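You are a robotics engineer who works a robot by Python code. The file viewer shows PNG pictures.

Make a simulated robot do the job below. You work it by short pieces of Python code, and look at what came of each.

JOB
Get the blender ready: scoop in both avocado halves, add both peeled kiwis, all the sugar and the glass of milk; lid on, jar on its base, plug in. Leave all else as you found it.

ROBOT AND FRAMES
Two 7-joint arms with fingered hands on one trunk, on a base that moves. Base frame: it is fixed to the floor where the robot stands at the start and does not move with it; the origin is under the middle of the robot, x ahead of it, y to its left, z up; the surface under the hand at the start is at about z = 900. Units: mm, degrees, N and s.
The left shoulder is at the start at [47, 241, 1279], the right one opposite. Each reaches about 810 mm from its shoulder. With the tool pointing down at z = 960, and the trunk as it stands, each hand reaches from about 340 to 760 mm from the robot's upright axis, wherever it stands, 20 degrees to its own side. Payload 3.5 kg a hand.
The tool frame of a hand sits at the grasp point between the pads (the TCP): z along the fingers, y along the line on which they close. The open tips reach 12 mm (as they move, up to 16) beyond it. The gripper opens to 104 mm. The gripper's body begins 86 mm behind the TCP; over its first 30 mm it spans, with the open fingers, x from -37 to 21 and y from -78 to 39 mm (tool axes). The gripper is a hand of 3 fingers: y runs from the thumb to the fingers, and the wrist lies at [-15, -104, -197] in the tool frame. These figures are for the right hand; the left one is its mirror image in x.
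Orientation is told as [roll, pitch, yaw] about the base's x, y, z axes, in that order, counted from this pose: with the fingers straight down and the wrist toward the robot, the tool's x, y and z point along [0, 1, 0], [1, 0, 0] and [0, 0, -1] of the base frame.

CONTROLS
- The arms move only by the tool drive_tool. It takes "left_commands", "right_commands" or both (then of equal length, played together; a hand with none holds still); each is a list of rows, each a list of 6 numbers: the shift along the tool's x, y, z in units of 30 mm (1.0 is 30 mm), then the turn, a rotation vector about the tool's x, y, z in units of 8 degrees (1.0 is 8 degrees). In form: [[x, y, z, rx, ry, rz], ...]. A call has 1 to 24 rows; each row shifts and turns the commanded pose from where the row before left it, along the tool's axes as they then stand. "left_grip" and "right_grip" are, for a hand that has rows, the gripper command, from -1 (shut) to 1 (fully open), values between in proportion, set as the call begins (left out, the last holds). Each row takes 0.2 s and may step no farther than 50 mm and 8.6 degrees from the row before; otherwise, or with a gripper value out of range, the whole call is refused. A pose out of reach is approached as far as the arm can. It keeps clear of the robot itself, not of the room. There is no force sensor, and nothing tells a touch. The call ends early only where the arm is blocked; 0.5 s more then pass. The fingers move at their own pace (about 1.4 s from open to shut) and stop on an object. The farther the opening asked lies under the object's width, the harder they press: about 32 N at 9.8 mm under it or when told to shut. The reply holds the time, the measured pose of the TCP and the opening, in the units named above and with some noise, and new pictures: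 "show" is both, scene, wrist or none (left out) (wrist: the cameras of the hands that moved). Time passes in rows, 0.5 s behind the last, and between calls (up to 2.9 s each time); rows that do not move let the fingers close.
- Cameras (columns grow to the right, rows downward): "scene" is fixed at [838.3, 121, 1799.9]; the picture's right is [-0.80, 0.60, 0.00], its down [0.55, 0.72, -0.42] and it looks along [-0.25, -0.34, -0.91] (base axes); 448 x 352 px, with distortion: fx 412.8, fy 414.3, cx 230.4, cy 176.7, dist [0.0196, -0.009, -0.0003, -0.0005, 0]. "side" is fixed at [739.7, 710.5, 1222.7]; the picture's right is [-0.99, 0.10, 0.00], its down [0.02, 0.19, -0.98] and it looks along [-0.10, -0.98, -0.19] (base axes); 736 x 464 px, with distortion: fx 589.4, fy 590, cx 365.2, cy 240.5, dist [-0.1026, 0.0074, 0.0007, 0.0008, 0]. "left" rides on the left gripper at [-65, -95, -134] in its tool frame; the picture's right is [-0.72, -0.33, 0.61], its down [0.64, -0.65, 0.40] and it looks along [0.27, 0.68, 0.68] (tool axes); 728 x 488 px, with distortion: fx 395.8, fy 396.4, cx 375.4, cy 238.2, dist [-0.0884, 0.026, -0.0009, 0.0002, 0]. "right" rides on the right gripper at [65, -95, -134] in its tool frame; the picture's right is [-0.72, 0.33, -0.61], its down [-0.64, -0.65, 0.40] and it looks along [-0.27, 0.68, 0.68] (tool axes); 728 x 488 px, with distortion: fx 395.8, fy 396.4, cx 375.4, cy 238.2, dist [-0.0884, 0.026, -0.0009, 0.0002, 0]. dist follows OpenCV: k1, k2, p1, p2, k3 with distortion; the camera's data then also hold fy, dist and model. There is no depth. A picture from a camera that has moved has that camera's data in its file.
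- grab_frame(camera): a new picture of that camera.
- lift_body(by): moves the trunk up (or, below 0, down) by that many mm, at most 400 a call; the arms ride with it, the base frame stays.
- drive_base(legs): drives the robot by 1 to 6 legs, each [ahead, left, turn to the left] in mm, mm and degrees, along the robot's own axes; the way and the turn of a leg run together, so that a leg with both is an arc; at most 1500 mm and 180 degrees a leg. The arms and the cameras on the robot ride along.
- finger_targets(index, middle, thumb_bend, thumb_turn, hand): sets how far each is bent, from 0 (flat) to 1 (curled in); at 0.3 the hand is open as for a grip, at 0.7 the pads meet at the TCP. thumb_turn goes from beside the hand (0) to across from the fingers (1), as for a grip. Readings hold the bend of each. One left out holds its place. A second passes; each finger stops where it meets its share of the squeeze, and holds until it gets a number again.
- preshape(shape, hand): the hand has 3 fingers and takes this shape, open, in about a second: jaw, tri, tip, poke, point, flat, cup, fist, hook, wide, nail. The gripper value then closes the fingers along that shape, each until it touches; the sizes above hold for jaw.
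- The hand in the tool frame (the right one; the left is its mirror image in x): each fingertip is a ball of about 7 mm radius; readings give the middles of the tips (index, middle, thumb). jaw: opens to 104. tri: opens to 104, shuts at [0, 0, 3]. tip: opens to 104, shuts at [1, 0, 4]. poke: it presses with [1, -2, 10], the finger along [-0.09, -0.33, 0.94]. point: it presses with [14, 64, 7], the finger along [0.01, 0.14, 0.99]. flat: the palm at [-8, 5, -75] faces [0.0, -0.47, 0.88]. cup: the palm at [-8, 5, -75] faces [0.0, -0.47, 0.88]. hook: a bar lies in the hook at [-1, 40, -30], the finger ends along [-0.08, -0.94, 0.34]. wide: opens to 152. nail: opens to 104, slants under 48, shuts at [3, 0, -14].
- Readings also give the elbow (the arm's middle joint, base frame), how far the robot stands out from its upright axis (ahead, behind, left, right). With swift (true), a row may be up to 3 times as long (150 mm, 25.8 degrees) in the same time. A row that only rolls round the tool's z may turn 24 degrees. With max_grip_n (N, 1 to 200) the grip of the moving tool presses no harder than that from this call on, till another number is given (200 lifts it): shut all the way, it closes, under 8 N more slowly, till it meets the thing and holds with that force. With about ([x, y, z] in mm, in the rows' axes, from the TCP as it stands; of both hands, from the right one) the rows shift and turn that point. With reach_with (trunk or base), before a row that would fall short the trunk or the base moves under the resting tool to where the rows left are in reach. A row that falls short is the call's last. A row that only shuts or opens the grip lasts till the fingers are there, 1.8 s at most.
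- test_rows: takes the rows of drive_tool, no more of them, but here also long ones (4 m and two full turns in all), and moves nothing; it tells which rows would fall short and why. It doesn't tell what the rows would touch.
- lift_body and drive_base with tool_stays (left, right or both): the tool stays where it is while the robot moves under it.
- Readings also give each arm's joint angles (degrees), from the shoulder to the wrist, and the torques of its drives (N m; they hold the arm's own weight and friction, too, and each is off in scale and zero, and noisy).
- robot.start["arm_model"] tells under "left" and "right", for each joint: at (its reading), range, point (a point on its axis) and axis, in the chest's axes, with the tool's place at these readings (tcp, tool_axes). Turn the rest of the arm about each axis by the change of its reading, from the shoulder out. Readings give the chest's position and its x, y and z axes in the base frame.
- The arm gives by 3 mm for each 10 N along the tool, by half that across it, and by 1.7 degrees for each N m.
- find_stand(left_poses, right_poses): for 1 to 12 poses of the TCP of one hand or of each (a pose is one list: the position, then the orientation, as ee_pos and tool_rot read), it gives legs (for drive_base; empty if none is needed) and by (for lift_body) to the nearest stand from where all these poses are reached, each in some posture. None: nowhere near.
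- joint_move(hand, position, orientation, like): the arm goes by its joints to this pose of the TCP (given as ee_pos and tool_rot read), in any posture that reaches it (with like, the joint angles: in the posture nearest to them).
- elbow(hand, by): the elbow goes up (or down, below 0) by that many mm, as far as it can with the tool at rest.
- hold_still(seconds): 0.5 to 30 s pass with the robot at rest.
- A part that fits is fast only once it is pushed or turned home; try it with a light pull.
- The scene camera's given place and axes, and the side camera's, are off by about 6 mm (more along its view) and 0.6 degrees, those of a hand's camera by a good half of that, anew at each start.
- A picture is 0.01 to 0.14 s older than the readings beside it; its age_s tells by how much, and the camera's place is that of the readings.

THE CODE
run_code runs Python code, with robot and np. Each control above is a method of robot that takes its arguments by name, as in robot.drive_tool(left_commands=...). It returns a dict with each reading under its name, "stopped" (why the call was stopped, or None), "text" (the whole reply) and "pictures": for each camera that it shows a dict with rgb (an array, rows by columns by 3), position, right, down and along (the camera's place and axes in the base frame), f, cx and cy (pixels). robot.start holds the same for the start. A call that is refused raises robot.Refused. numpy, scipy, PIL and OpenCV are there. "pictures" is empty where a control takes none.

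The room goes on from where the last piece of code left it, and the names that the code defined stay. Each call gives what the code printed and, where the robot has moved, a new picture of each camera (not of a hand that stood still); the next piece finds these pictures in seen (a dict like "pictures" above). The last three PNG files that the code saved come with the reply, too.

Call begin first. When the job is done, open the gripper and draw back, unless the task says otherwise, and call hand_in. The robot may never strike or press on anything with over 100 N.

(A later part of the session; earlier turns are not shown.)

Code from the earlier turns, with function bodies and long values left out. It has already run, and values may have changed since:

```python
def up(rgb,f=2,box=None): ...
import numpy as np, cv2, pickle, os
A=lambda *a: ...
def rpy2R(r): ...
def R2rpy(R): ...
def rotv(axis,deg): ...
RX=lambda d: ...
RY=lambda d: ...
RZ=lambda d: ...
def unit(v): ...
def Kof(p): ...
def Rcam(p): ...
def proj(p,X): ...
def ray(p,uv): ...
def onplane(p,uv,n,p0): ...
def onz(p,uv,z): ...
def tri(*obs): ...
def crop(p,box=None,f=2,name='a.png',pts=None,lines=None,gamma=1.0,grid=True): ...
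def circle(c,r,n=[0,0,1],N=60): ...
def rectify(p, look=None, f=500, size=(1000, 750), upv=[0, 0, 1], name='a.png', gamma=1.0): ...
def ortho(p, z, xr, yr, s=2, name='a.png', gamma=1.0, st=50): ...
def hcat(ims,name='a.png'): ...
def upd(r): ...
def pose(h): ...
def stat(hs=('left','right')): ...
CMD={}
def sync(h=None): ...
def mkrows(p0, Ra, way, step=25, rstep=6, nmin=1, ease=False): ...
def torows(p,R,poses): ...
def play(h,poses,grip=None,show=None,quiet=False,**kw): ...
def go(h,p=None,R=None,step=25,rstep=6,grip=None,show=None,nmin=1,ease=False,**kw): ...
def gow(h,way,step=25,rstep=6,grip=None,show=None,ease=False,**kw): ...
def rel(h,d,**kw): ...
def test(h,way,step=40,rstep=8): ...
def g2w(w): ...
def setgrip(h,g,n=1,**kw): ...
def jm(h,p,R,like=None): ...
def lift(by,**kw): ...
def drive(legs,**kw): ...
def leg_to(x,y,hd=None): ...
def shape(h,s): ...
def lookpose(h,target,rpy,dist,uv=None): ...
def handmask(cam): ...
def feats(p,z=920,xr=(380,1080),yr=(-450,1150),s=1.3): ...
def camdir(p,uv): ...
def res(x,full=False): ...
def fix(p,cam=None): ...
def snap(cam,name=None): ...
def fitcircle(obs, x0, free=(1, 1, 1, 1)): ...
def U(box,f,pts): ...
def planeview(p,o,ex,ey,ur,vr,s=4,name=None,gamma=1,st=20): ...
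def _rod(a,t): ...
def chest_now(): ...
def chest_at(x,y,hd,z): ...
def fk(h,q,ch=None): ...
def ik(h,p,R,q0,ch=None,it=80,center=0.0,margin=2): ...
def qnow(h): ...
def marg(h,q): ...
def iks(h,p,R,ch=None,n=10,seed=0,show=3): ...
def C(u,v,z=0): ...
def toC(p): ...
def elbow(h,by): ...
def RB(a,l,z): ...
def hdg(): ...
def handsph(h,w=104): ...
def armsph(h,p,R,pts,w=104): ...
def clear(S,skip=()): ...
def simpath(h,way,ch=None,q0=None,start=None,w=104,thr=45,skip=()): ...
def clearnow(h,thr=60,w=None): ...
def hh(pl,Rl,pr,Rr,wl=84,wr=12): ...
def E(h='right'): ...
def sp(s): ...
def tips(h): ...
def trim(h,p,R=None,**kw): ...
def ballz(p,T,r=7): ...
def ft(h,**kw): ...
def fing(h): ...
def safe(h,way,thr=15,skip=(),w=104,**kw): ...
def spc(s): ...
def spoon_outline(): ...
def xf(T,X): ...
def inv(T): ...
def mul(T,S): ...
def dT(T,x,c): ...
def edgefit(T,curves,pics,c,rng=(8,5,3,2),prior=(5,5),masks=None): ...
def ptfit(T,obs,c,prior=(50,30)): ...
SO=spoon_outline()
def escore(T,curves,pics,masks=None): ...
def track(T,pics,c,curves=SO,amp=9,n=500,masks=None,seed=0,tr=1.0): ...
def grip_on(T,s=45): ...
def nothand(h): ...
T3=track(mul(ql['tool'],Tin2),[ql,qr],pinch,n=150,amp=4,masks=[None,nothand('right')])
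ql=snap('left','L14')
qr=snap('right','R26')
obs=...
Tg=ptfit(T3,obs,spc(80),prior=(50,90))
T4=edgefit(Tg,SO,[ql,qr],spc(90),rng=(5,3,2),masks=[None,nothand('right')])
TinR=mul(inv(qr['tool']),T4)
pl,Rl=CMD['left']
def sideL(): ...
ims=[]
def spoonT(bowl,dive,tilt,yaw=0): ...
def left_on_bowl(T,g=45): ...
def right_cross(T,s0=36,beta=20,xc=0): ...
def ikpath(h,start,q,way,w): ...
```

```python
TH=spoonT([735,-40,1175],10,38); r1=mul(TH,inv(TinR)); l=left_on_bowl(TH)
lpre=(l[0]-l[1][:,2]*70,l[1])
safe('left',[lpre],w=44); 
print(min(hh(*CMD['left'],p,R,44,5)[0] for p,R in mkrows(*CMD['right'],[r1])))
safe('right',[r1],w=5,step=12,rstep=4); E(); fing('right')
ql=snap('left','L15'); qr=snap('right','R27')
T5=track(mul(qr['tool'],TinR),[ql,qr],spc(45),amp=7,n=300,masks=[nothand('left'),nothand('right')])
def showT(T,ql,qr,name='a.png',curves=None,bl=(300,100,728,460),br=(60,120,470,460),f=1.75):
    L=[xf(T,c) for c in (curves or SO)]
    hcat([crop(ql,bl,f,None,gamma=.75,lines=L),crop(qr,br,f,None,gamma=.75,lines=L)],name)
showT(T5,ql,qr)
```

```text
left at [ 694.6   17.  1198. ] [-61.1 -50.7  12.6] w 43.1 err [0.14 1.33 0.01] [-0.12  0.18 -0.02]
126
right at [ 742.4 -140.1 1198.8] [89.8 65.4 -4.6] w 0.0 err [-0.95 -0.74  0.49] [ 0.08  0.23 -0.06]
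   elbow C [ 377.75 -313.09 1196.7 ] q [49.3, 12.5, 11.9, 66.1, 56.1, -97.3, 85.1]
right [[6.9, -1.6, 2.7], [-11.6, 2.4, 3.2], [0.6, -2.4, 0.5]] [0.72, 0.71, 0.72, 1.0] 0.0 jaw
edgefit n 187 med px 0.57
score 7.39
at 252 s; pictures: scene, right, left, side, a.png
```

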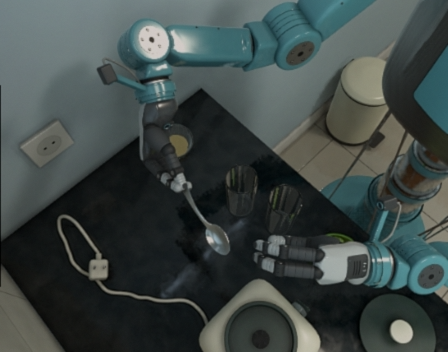

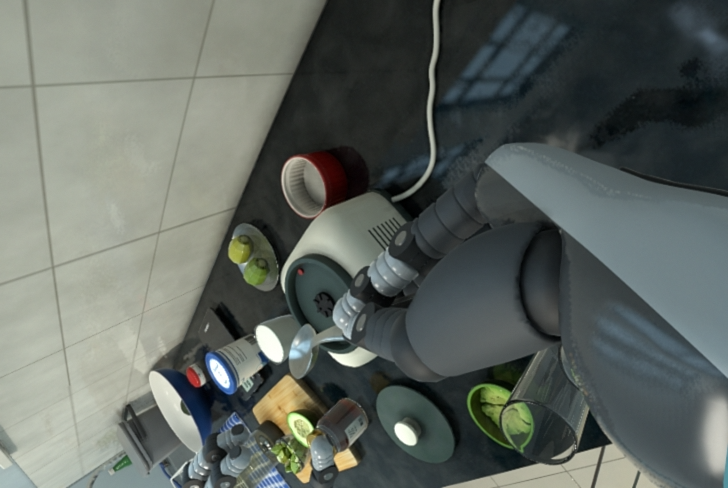

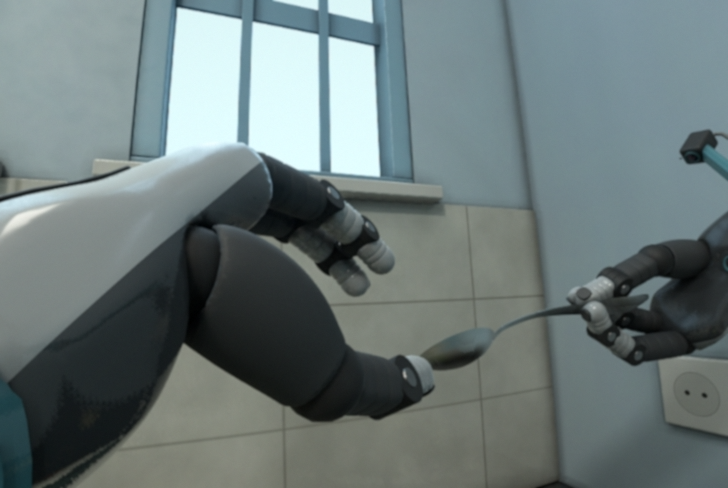

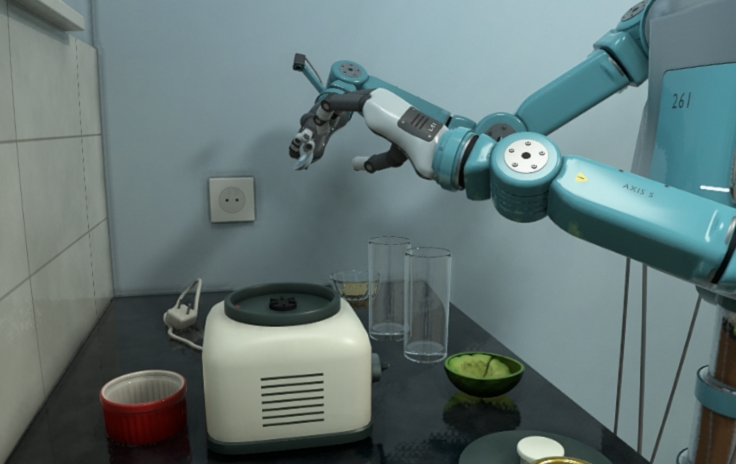

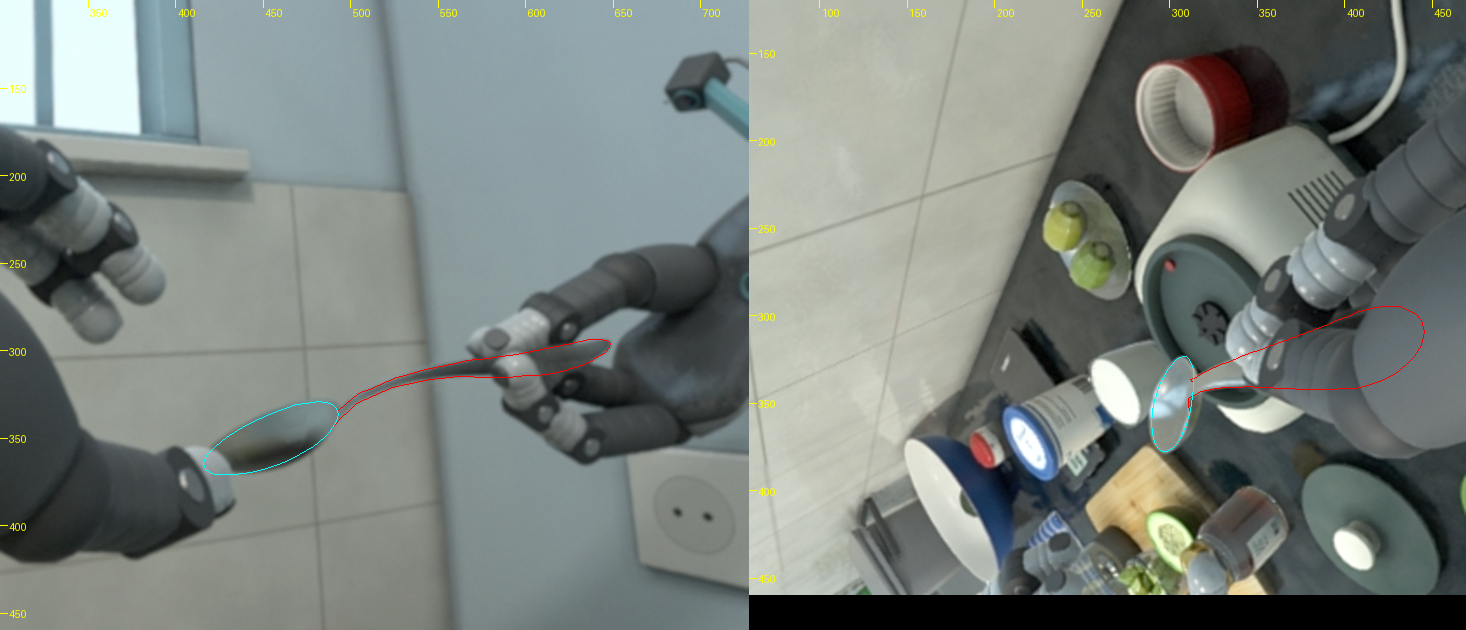

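```python
l=left_on_bowl(T5); print(l[0],R2rpy(l[1]))
gow('left',[(l[0]-l[1][:,2]*40,l[1]),l],step=12); trim('left',l[0],nmin=2)
print('tips in spoon',xf(inv(T5),tips('left')))
setgrip('left',-1,n=1,max_grip_n=10); upd(robot.hold_still(seconds=1)); fing('left')
ql=snap('left','L16'); qr=snap('right','R28'); showT(T5,ql,qr)
```

```text
[ 739.71  -40.1  1171.68] [-62.78 -47.4    9.49]
left at [ 739.7  -38.4 1173.2] [-62.8 -47.3   9.6] w 43.1 err [-0.01  1.7   1.52] [-0.03  0.1   0.1 ]
left at [ 739.9  -41.9 1171.5] [-62.8 -47.2   9.6] w 43.1 err [ 0.17 -0.1   1.34] [-0.04  0.2   0.1 ]
tips in spoon [[133.36   5.33  30.52]
 [146.24  -7.24  29.76]
 [139.87  -0.57 -28.21]]
left at [ 740.   -41.7 1171.5] [-62.8 -47.2   9.6] w 2.5 err [0.27 0.1  1.34] [-0.04  0.2   0.1 ]
left [[-8.5, 5.2, 4.0], [8.6, 5.1, 3.9], [-0.5, -11.1, 1.6]] [0.7, 0.7, 0.67, 1.0] 2.2 tri
at 257 s; pictures: scene, left, side, a.png
```

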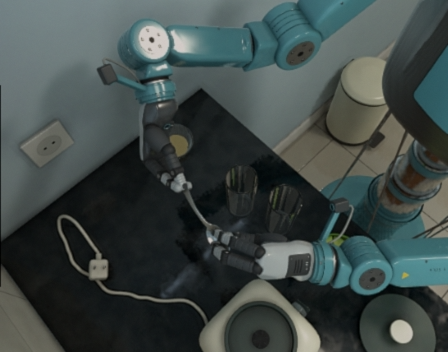

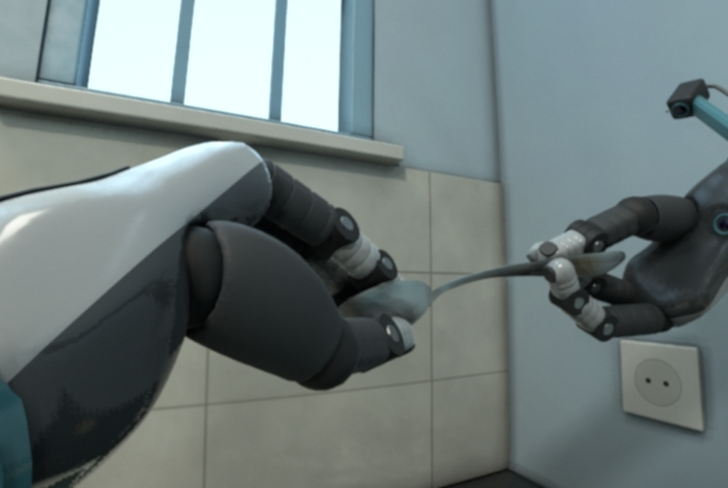

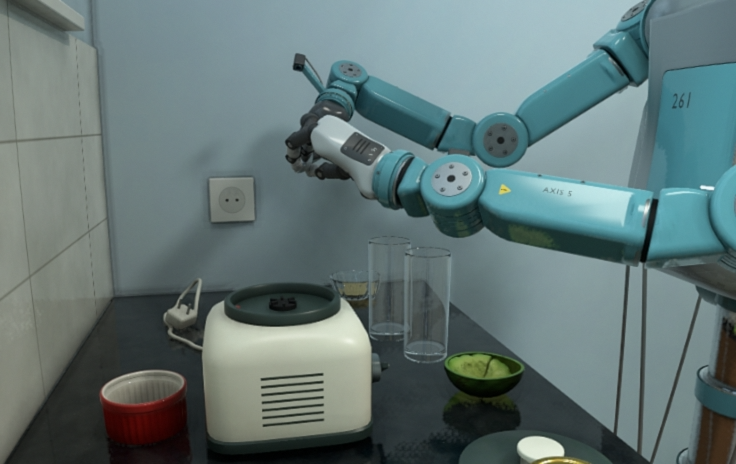

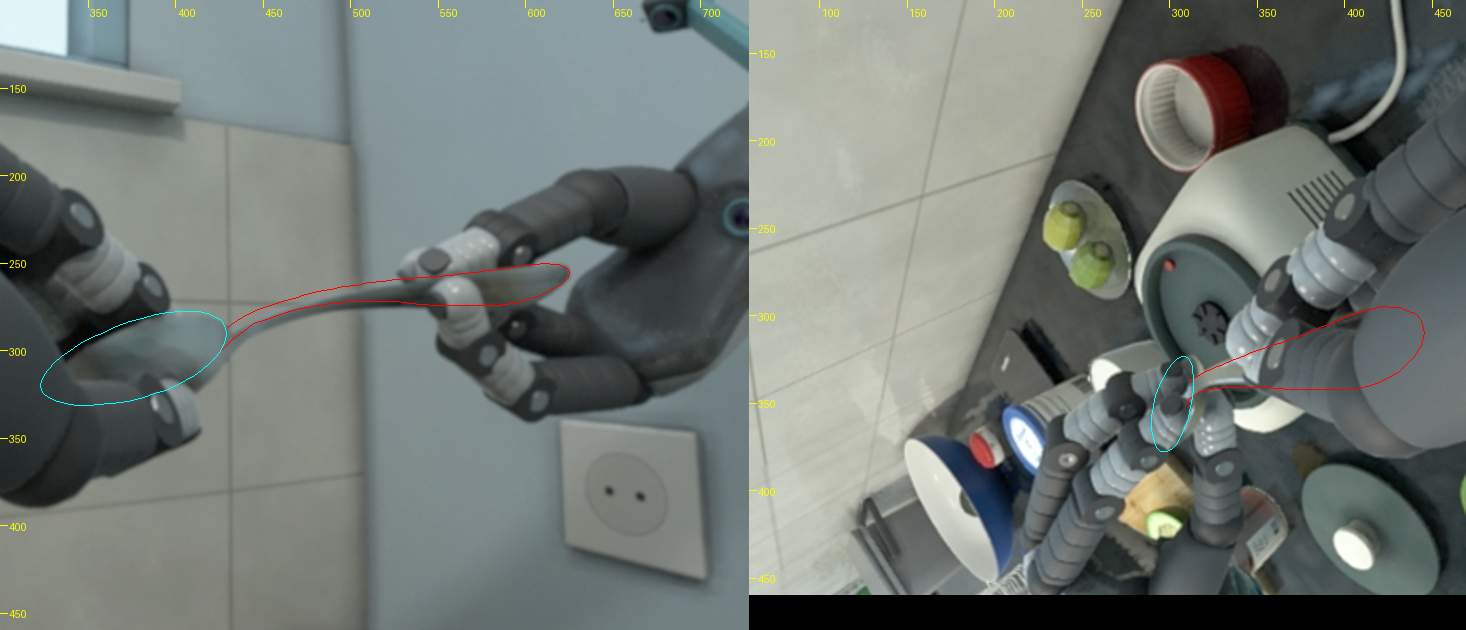

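```python
setgrip('right',g2w(14),n=2); q1=snap('left'); setgrip('right',g2w(44),n=2,max_grip_n=200); fing('left')
pr,Rr=CMD['right']; go('right',pr-Rr[:,2]*70,None,step=12)
shape('right','tri'); setgrip('right',g2w(36),quiet=True)
ql=snap('left','L17'); qr=snap('right','R29')
T6=track(T5,[ql,qr],spc(142),amp=12,n=500,tr=2,masks=[nothand('left'),nothand('right')]); showT(T6,ql,qr)
print('left tips in spoon',xf(inv(T6),tips('left')))
```

```text
right at [ 742.4 -140.2 1198.7] [89.9 65.4 -4.5] w 14.0 err [-0.95 -0.84  0.39] [ 0.12  0.22 -0.05]
right at [ 742.4 -140.2 1198.7] [89.9 65.4 -4.5] w 42.1 err [-0.95 -0.84  0.39] [ 0.12  0.22 -0.05]
left [[-9.4, 3.6, 2.8], [8.6, 5.1, 3.9], [0.0, -9.8, 2.2]] [0.71, 0.7, 0.67, 1.0] 2.0 tri
right at [ 735.6 -210.3 1200.2] [89.9 65.4 -4.5] w 42.1 err [-2.43 -1.14  1.71] [ 0.12  0.22 -0.05]
edgefit n 183 med px 0.65
score 6.49
left tips in spoon [[133.62   2.84   4.18]
 [145.22  -8.78   5.11]
 [140.65  -4.42  -9.71]]
at 264 s; pictures: scene, right, side, a.png
```

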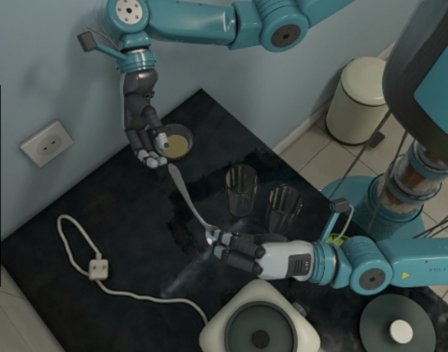

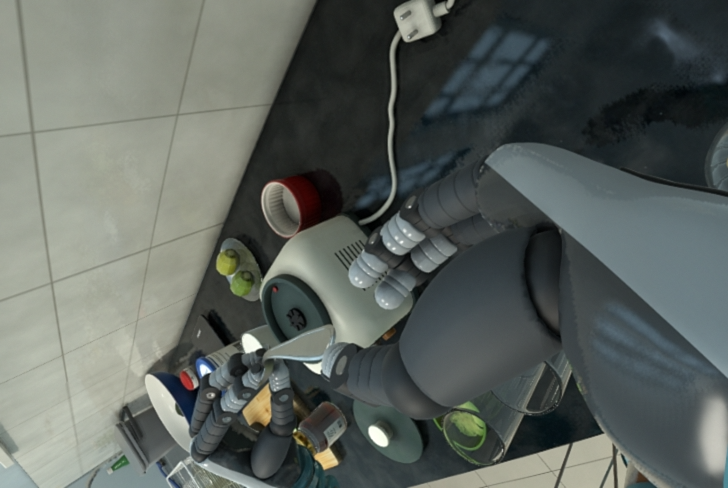

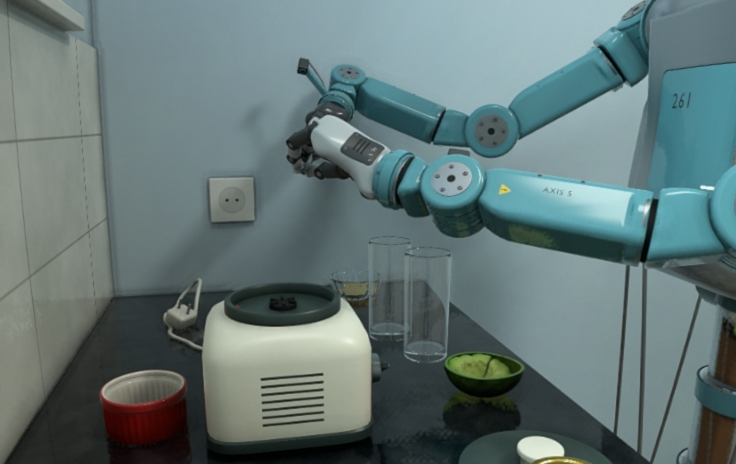

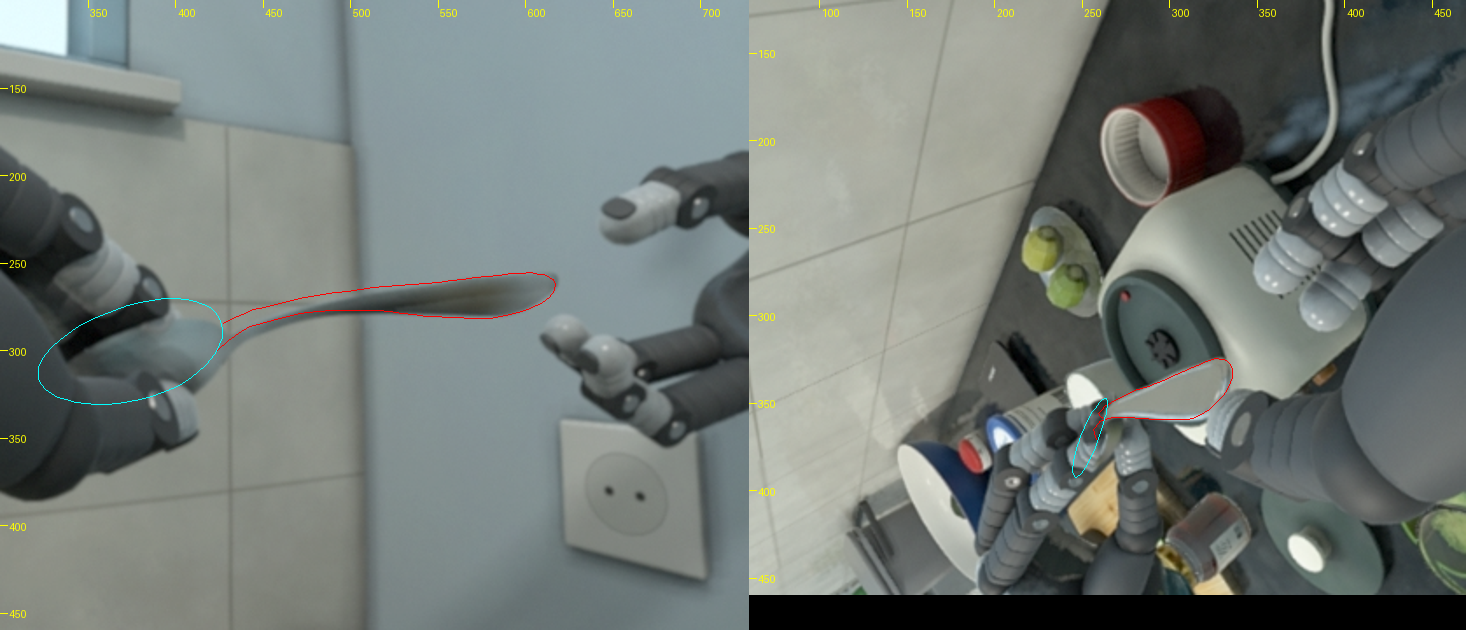

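```python
T6=dT(T6,np.r_[-T6[1][:,2]*1.5,0,0,0],spc(80))
r2=right_cross(T6); rpre=(r2[0]-r2[1][:,2]*50,r2[1])
pr,Rr=CMD['right']; mid=(r2[0]-r2[1][:,2]*60-T6[1][:,0]*55,r2[1])
print(min(hh(*CMD['left'],p,R,5,36)[0] for p,R in mkrows(*CMD['right'],[mid,rpre])))
# keep the fingers off the handle on the way
sp_pts=xf(T6,[spc(s) for s in range(0,120,10)])
print('to spoon',min(np.linalg.norm(sp_pts-c,axis=1).min()-r for p,R in mkrows(*CMD['right'],[mid,rpre],10,3) for c,r,n in armsph('right',p,R,None,36)))
safe('right',[mid,rpre],w=36); E()
ql=snap('left','L18'); qr=snap('right','R30')
T7=track(T6,[ql,qr],spc(100),amp=6,n=500,tr=2,masks=[nothand('left'),nothand('right')]); showT(T7,ql,qr,br=(30,100,470,440))
print('left tips in spoon',xf(inv(T7),tips('left')))
```

```text
109
to spoon 18.166736768136502
Traceback (most recent call last):
  File "code64", line 9, in <module>
    safe('right',[mid,rpre],w=36); E()
    ~~~~^^^^^^^^^^^^^^^^^^^^^^^^^
  File "code44", line 10, in safe
    if bad or worst>3: raise RuntimeError('unsafe %s ikerr %.1f q %s'%(bad,worst,np.round(q)))
                       ^^^^^^^^^^^^^^^^^^^^^^^^^^^^^^^^^^^^^^^^^^^^^^^^^^^^^^^^^^^^^^^^^^^^^^^
RuntimeError: unsafe {'wallR': (5, 'hand0')} ikerr 0.0 q [ 25.  25. -15. 122.   4. -62.  40.]
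at 264 s; pictures: none, as the robot has not moved
```

```python
pr,Rr=CMD['right']
def chk(way):
    a=min(hh(*CMD['left'],p,R,5,36)[0] for p,R in mkrows(*CMD['right'],way))
    b=min(np.linalg.norm(sp_pts-c,axis=1).min()-r for p,R in mkrows(*CMD['right'],way,10,3) for c,r,n in armsph('right',p,R,None,36))
    print('hh',a,'spoon %.0f'%b); simpath('right',way,w=36,thr=70)
w1=[(pr+A(-50,5,35),Rr),(rpre[0]-r2[1][:,2]*15,Rr),(rpre[0]-r2[1][:,2]*15,r2[1]),rpre]; chk(w1)
```

```text
hh 101 spoon 11
sim right err 0.0 minmarg 6 q [ 28.  32. -21. 122.   3. -61.  49.] elbC [ 276. -389. 1151.] {'wallR': (2, 'hand0')}
at 264 s; pictures: none, as the robot has not moved
```

```python
clearnow('right')
w1=[(pr+A(-45,12,40),Rr),(rpre[0]-r2[1][:,2]*15,Rr),(rpre[0]-r2[1][:,2]*15,r2[1]),rpre]; chk(w1)
gow('right',w1[:2],step=15); clearnow('right'); safe('right',w1[2:],w=36); E()
ql=snap('left','L18'); qr=snap('right','R30')
T7=track(T6,[ql,qr],spc(100),amp=6,n=500,tr=2,masks=[nothand('left'),nothand('right')]); showT(T7,ql,qr,br=(30,100,470,440))
print('left tips in spoon',xf(inv(T7),tips('left')))
```

```text
right clear {'wallR': (-1, 'hand0')}
hh 101 spoon 7
sim right err 0.0 minmarg 6 q [ 28.  32. -21. 122.   3. -61.  49.] elbC [ 276. -389. 1151.] {'wallR': (4, 'hand0')}
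right at [ 695.2 -159.4 1241.3] [89.8 65.4 -4.6] w 33.0 err [-0.64  0.89  0.02] [ 0.08  0.23 -0.06]
right clear {'wallR': (53, 'hand0')}
right at [ 704.  -156.4 1232.1] [ 17.1 -39.9  -7.6] w 33.0 err [-1.59  0.8   1.79] [0.15 0.2  0.23]
   elbow C [ 279.2  -414.16 1171.8 ] q [30.8, 38.0, -26.5, 122.1, 3.4, -60.9, 56.3]
edgefit n 187 med px 0.63
score 7.22
left tips in spoon [[135.02   3.95   7.95]
 [147.33  -7.63   8.42]
 [142.57  -2.82  -5.92]]
at 271 s; pictures: scene, right, side, a.png
```

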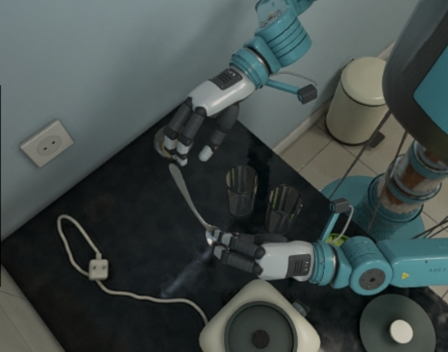

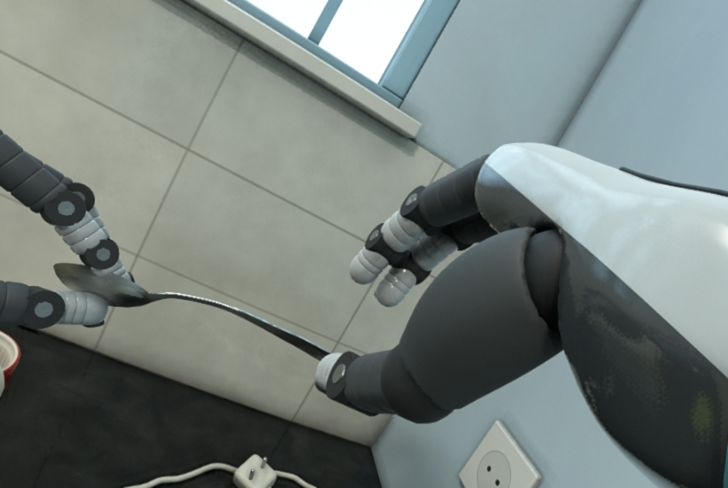

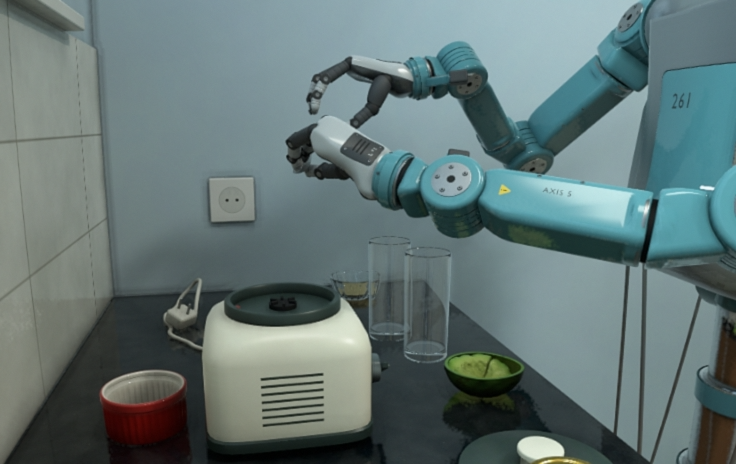

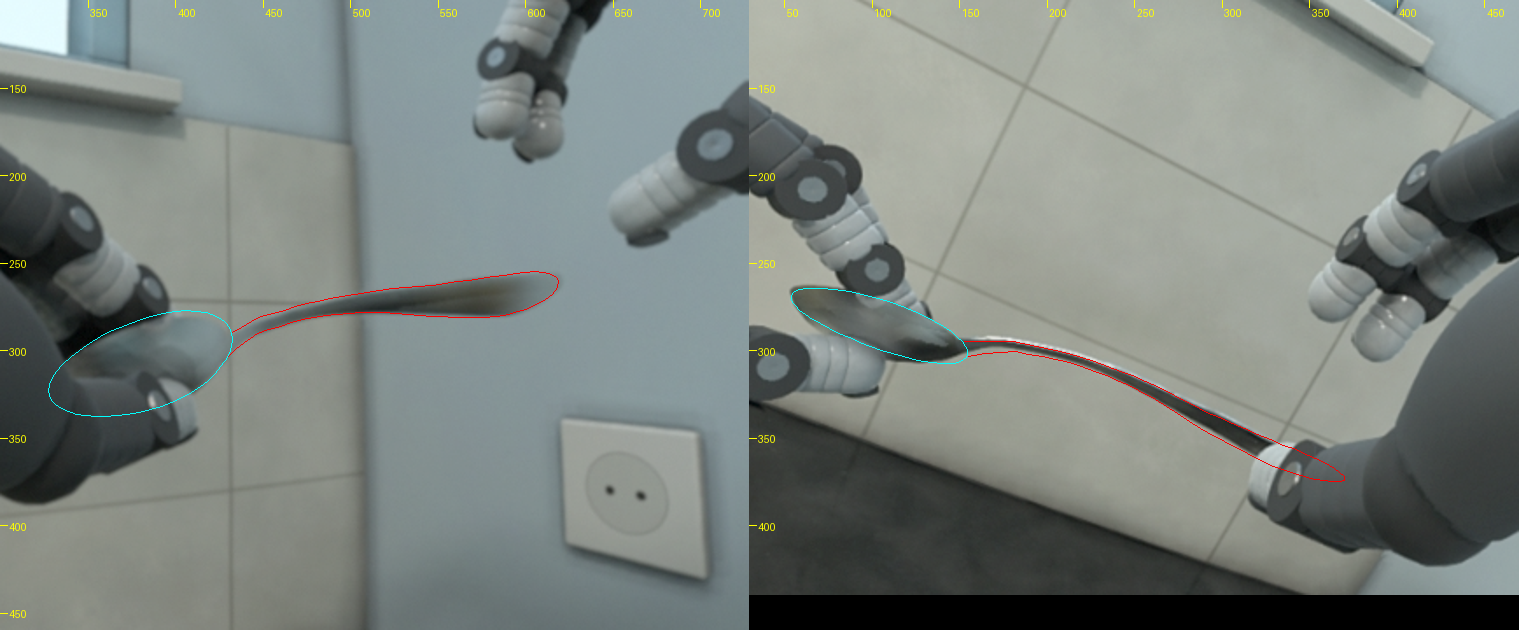

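```python
r2=right_cross(T7,s0=36,beta=18); r2=(r2[0]+r2[1][:,2]*0.5,r2[1])
gow('right',[(r2[0]-r2[1][:,2]*30,r2[1]),r2],step=10); trim('right',r2[0],nmin=2); setgrip('right',g2w(12),n=2)
if np.linalg.norm(pose('right')[0]-r2[0])>0.9: trim('right',r2[0],nmin=2)
ql=snap('left'); qr=snap('right')
T8=edgefit(T7,SO,[ql,qr],spc(100),rng=(3,2),masks=[nothand('left'),nothand('right')])
print('right tips in spoon',xf(inv(T8),tips('right')))
showT(T8,ql,qr,br=(30,100,470,440))
```

```text
right at [ 738.9 -147.6 1194.4] [ 13.2 -41.7  -5.3] w 33.0 err [-0.13  0.29  0.5 ] [0.2  0.01 0.21]
right at [ 738.5 -147.6 1194.6] [ 13.2 -41.8  -5.3] w 33.0 err [-0.67  0.57  1.2 ] [ 0.19 -0.09  0.21]
right at [ 738.5 -147.7 1194.7] [ 13.2 -41.8  -5.3] w 10.6 err [-0.67  0.47  1.3 ] [ 0.19 -0.09  0.21]
right at [ 740.2 -148.5 1193.7] [ 13.2 -41.8  -5.3] w 10.8 err [ 0.5  -0.14  1.1 ] [ 0.19 -0.09  0.21]
edgefit n 171 med px 0.57
right tips in spoon [[41.49 -4.16 23.2 ]
 [24.59 -9.14 20.34]
 [37.81 -4.42 -5.76]]
at 275 s; pictures: scene, right, side, a.png
```

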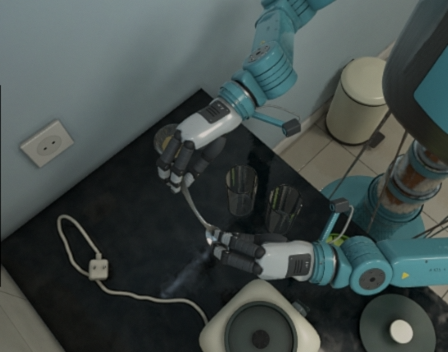

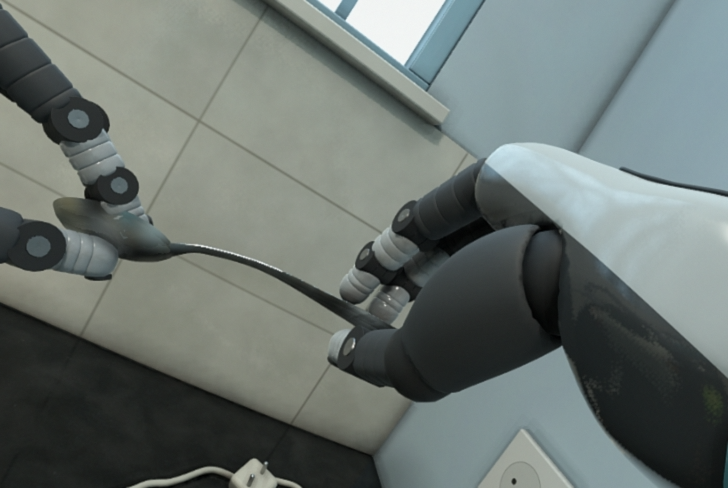

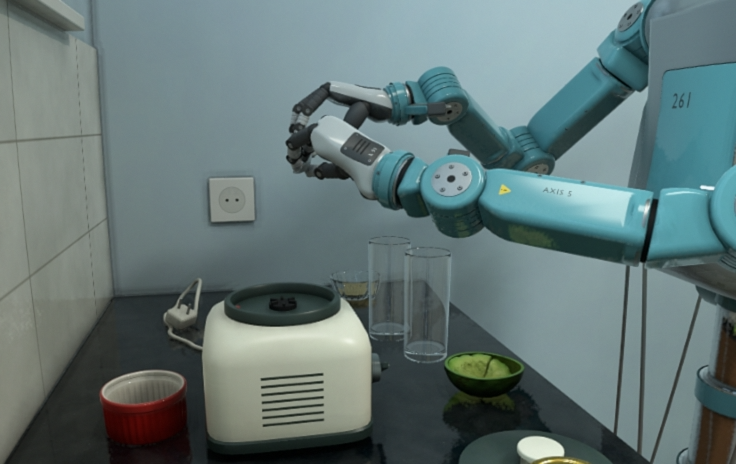

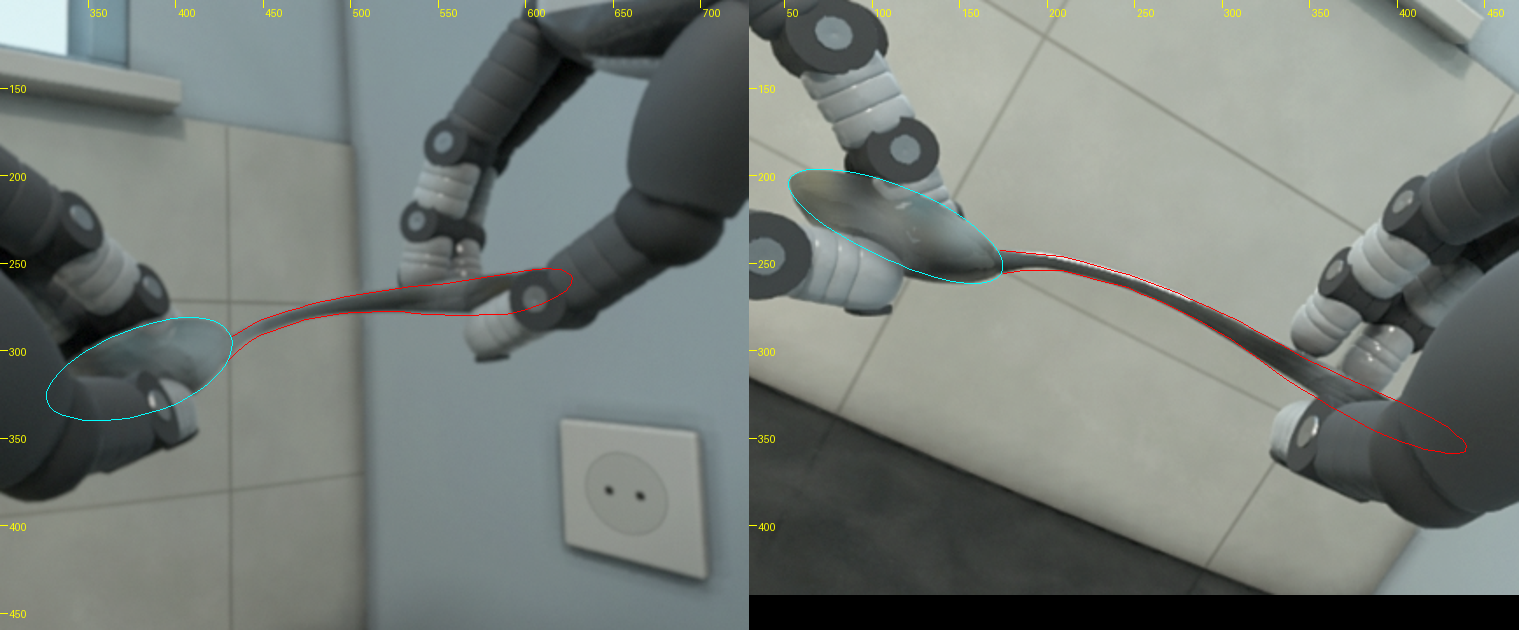

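```python
c=snap('scene','SC6'); TT=np.r_[tips('right'),tips('left')]
hcat([crop(c,(150,140,250,265),7,None,gamma=.6),crop(c,(150,140,250,265),7,None,gamma=.6,lines=[xf(T7,SO[0]),xf(T8,SO[0])]+ballz(c,TT))],'a.png')
print(xf(inv(T7),tips('right')),xf(inv(T8),tips('left')))
hcat([crop(ql,(480,180,680,340),3.5,None,gamma=.7,lines=[xf(T7,SO[0]),xf(T8,SO[0])]+ballz(ql,TT[:3])),crop(qr,(260,230,460,390),3.5,None,gamma=.7,lines=[xf(T7,SO[0]),xf(T8,SO[0])]+ballz(qr,TT[:3]))],'b.png')
```

```text
[[41.63 -0.37 20.18]
 [24.6  -4.72 17.08]
 [38.56 -1.33 -8.84]] [[134.18   4.71   9.02]
 [146.05  -6.28  10.28]
 [141.69  -1.34  -5.2 ]]
at 275 s; pictures: a.png, b.png
```

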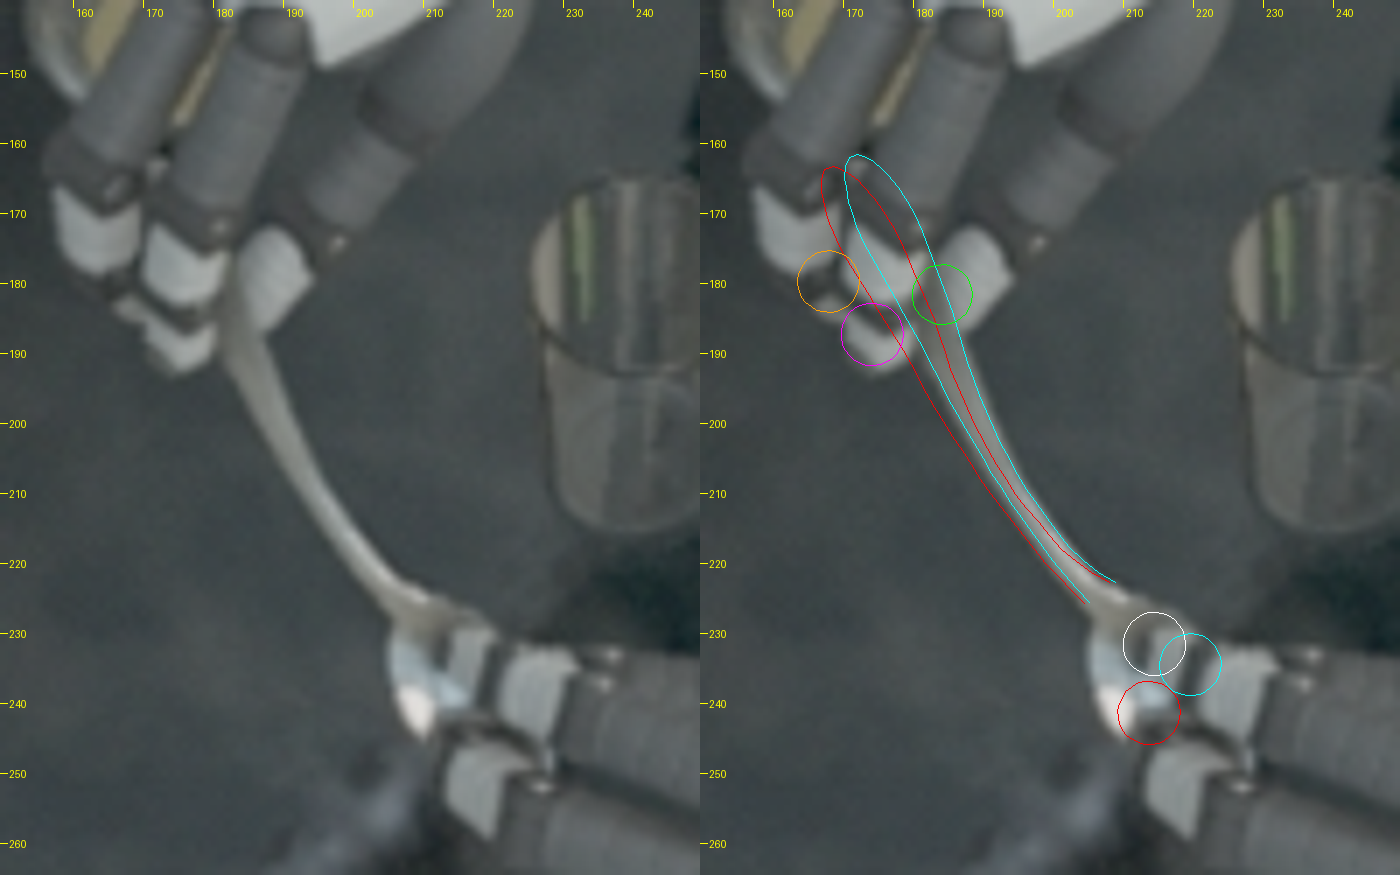

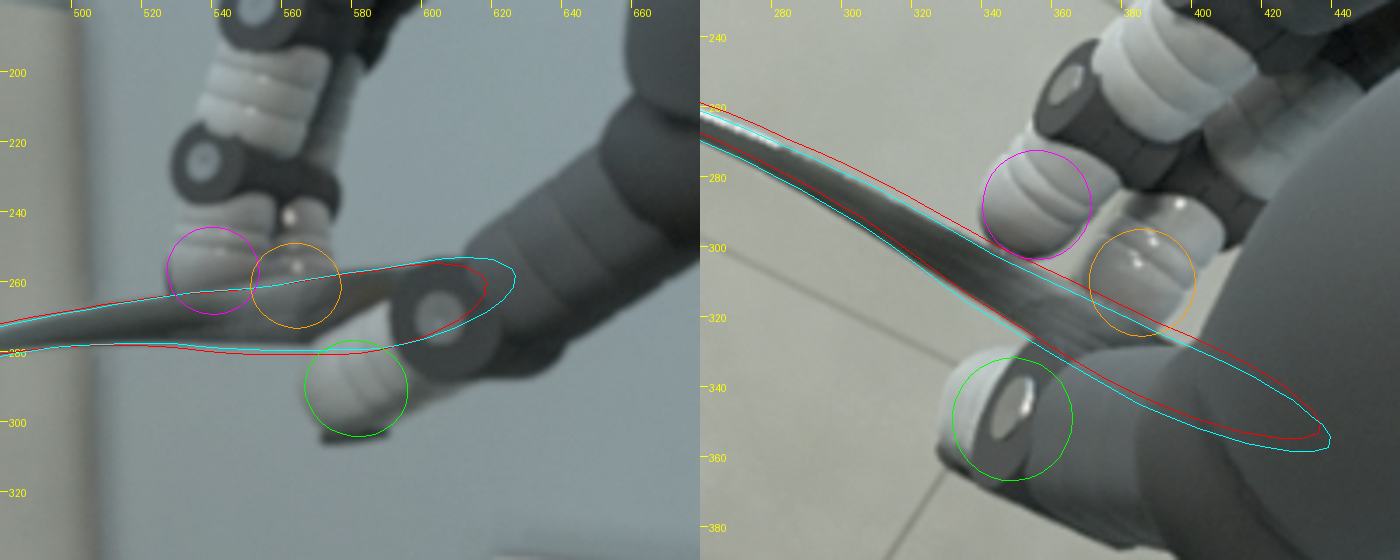

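```python
rel('right',T8[1]@A(0,4.5,-2),nmin=2); print(xf(inv(T8),tips('right')))
setgrip('right',-1,n=1,max_grip_n=12); upd(robot.hold_still(seconds=.8)); fing('right'); print(xf(inv(T8),tips('right')))
ql=snap('left'); qr=snap('right'); showT(T8,ql,qr,br=(30,100,470,440))
```

```text
right at [ 735.3 -148.1 1194.4] [ 13.2 -41.8  -5.3] w 10.8 err [ 0.1  -0.38 -0.09] [ 0.19 -0.09  0.21]
[[41.48 -0.28 20.09]
 [24.58 -5.27 17.23]
 [37.8  -0.55 -8.87]]
right at [ 735.3 -148.2 1194.3] [ 13.2 -41.8  -5.4] w 0.5 err [ 0.1  -0.48 -0.19] [ 0.19 -0.09  0.11]
right [[9.3, 4.5, 3.6], [-9.2, 4.7, 2.5], [0.2, -7.0, 2.0]] [0.7, 0.71, 0.7, 1.0] 0.2 tri
[[43.19  1.37 11.54]
 [25.73 -4.06  8.55]
 [36.2   0.1  -1.38]]
at 277 s; pictures: scene, right, side, a.png
```

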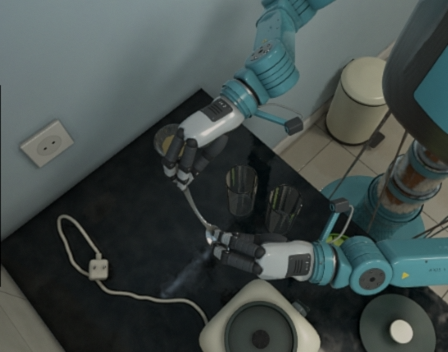

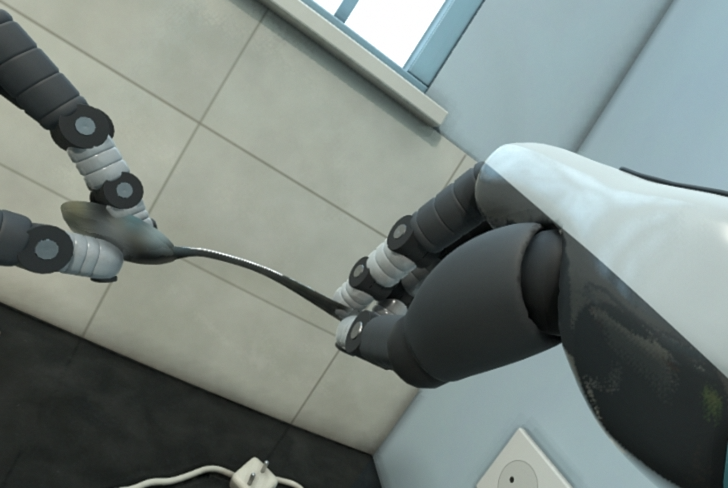

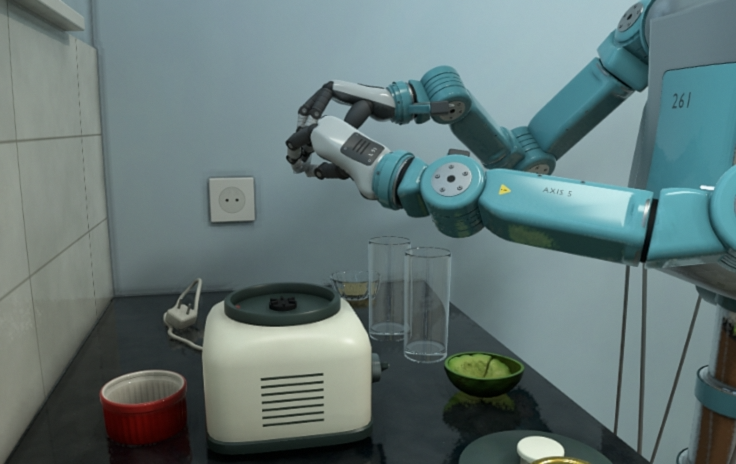

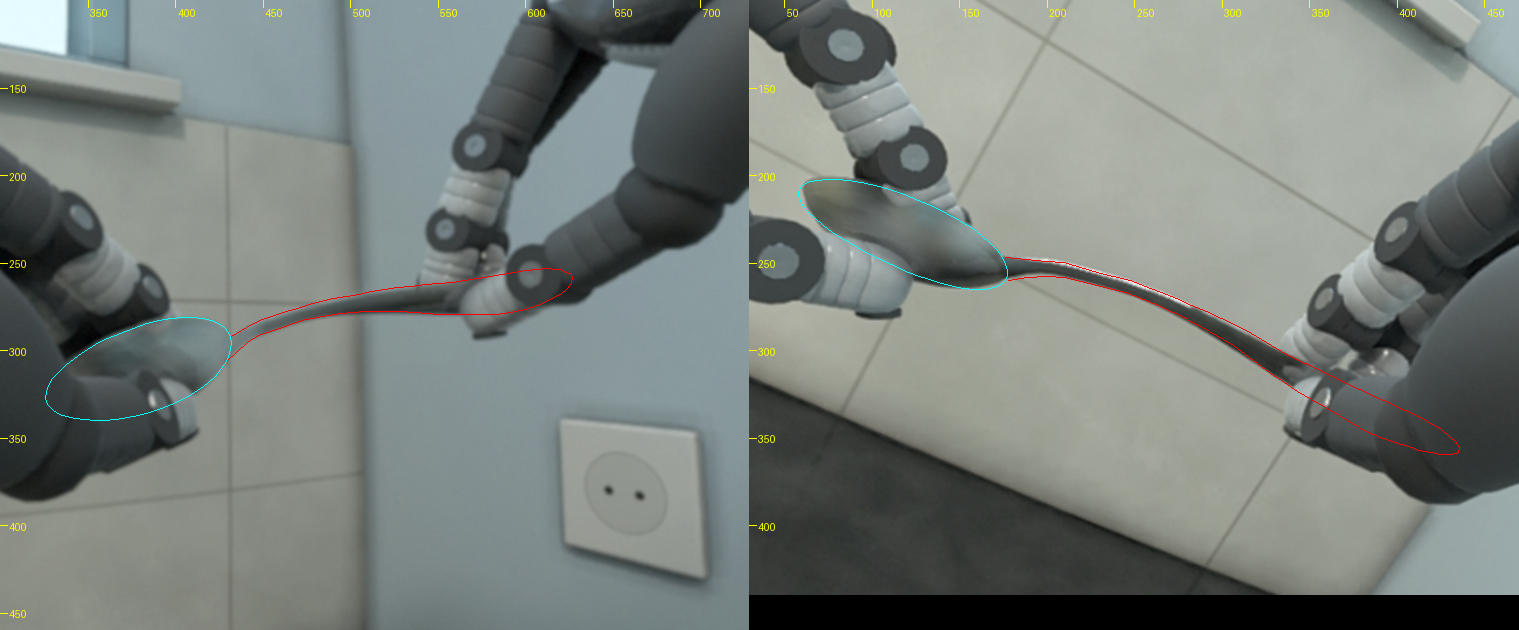

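```python
setgrip('left',g2w(18),n=2,max_grip_n=200); upd(robot.hold_still(seconds=1)); q1=snap('right'); fing('right')
setgrip('right',-1,n=2,max_grip_n=25); upd(robot.hold_still(seconds=2)); q2=snap('right'); fing('right')
hcat([crop(q,(30,120,470,420),1.6,None,gamma=.75,lines=[xf(T8,c) for c in SO]) for q in(q1,q2)],'a.png')
```

```text
left at [ 740.   -41.6 1171.2] [-62.8 -47.2   9.6] w 19.2 err [0.27 0.2  1.04] [-0.04  0.2   0.1 ]
right [[9.1, 4.4, 3.8], [-9.2, 4.7, 2.5], [0.2, -7.0, 2.0]] [0.7, 0.71, 0.7, 1.0] 0.2 tri
right at [ 735.2 -148.2 1194.1] [ 13.2 -41.9  -5.4] w 0.2 err [-0.   -0.48 -0.39] [ 0.18 -0.19  0.11]
right [[8.0, 4.4, 4.0], [-12.3, 4.3, 2.4], [-0.1, -6.2, 1.5]] [0.7, 0.71, 0.7, 1.0] 0.2 tri
at 283 s; pictures: scene, left, side, a.png
```

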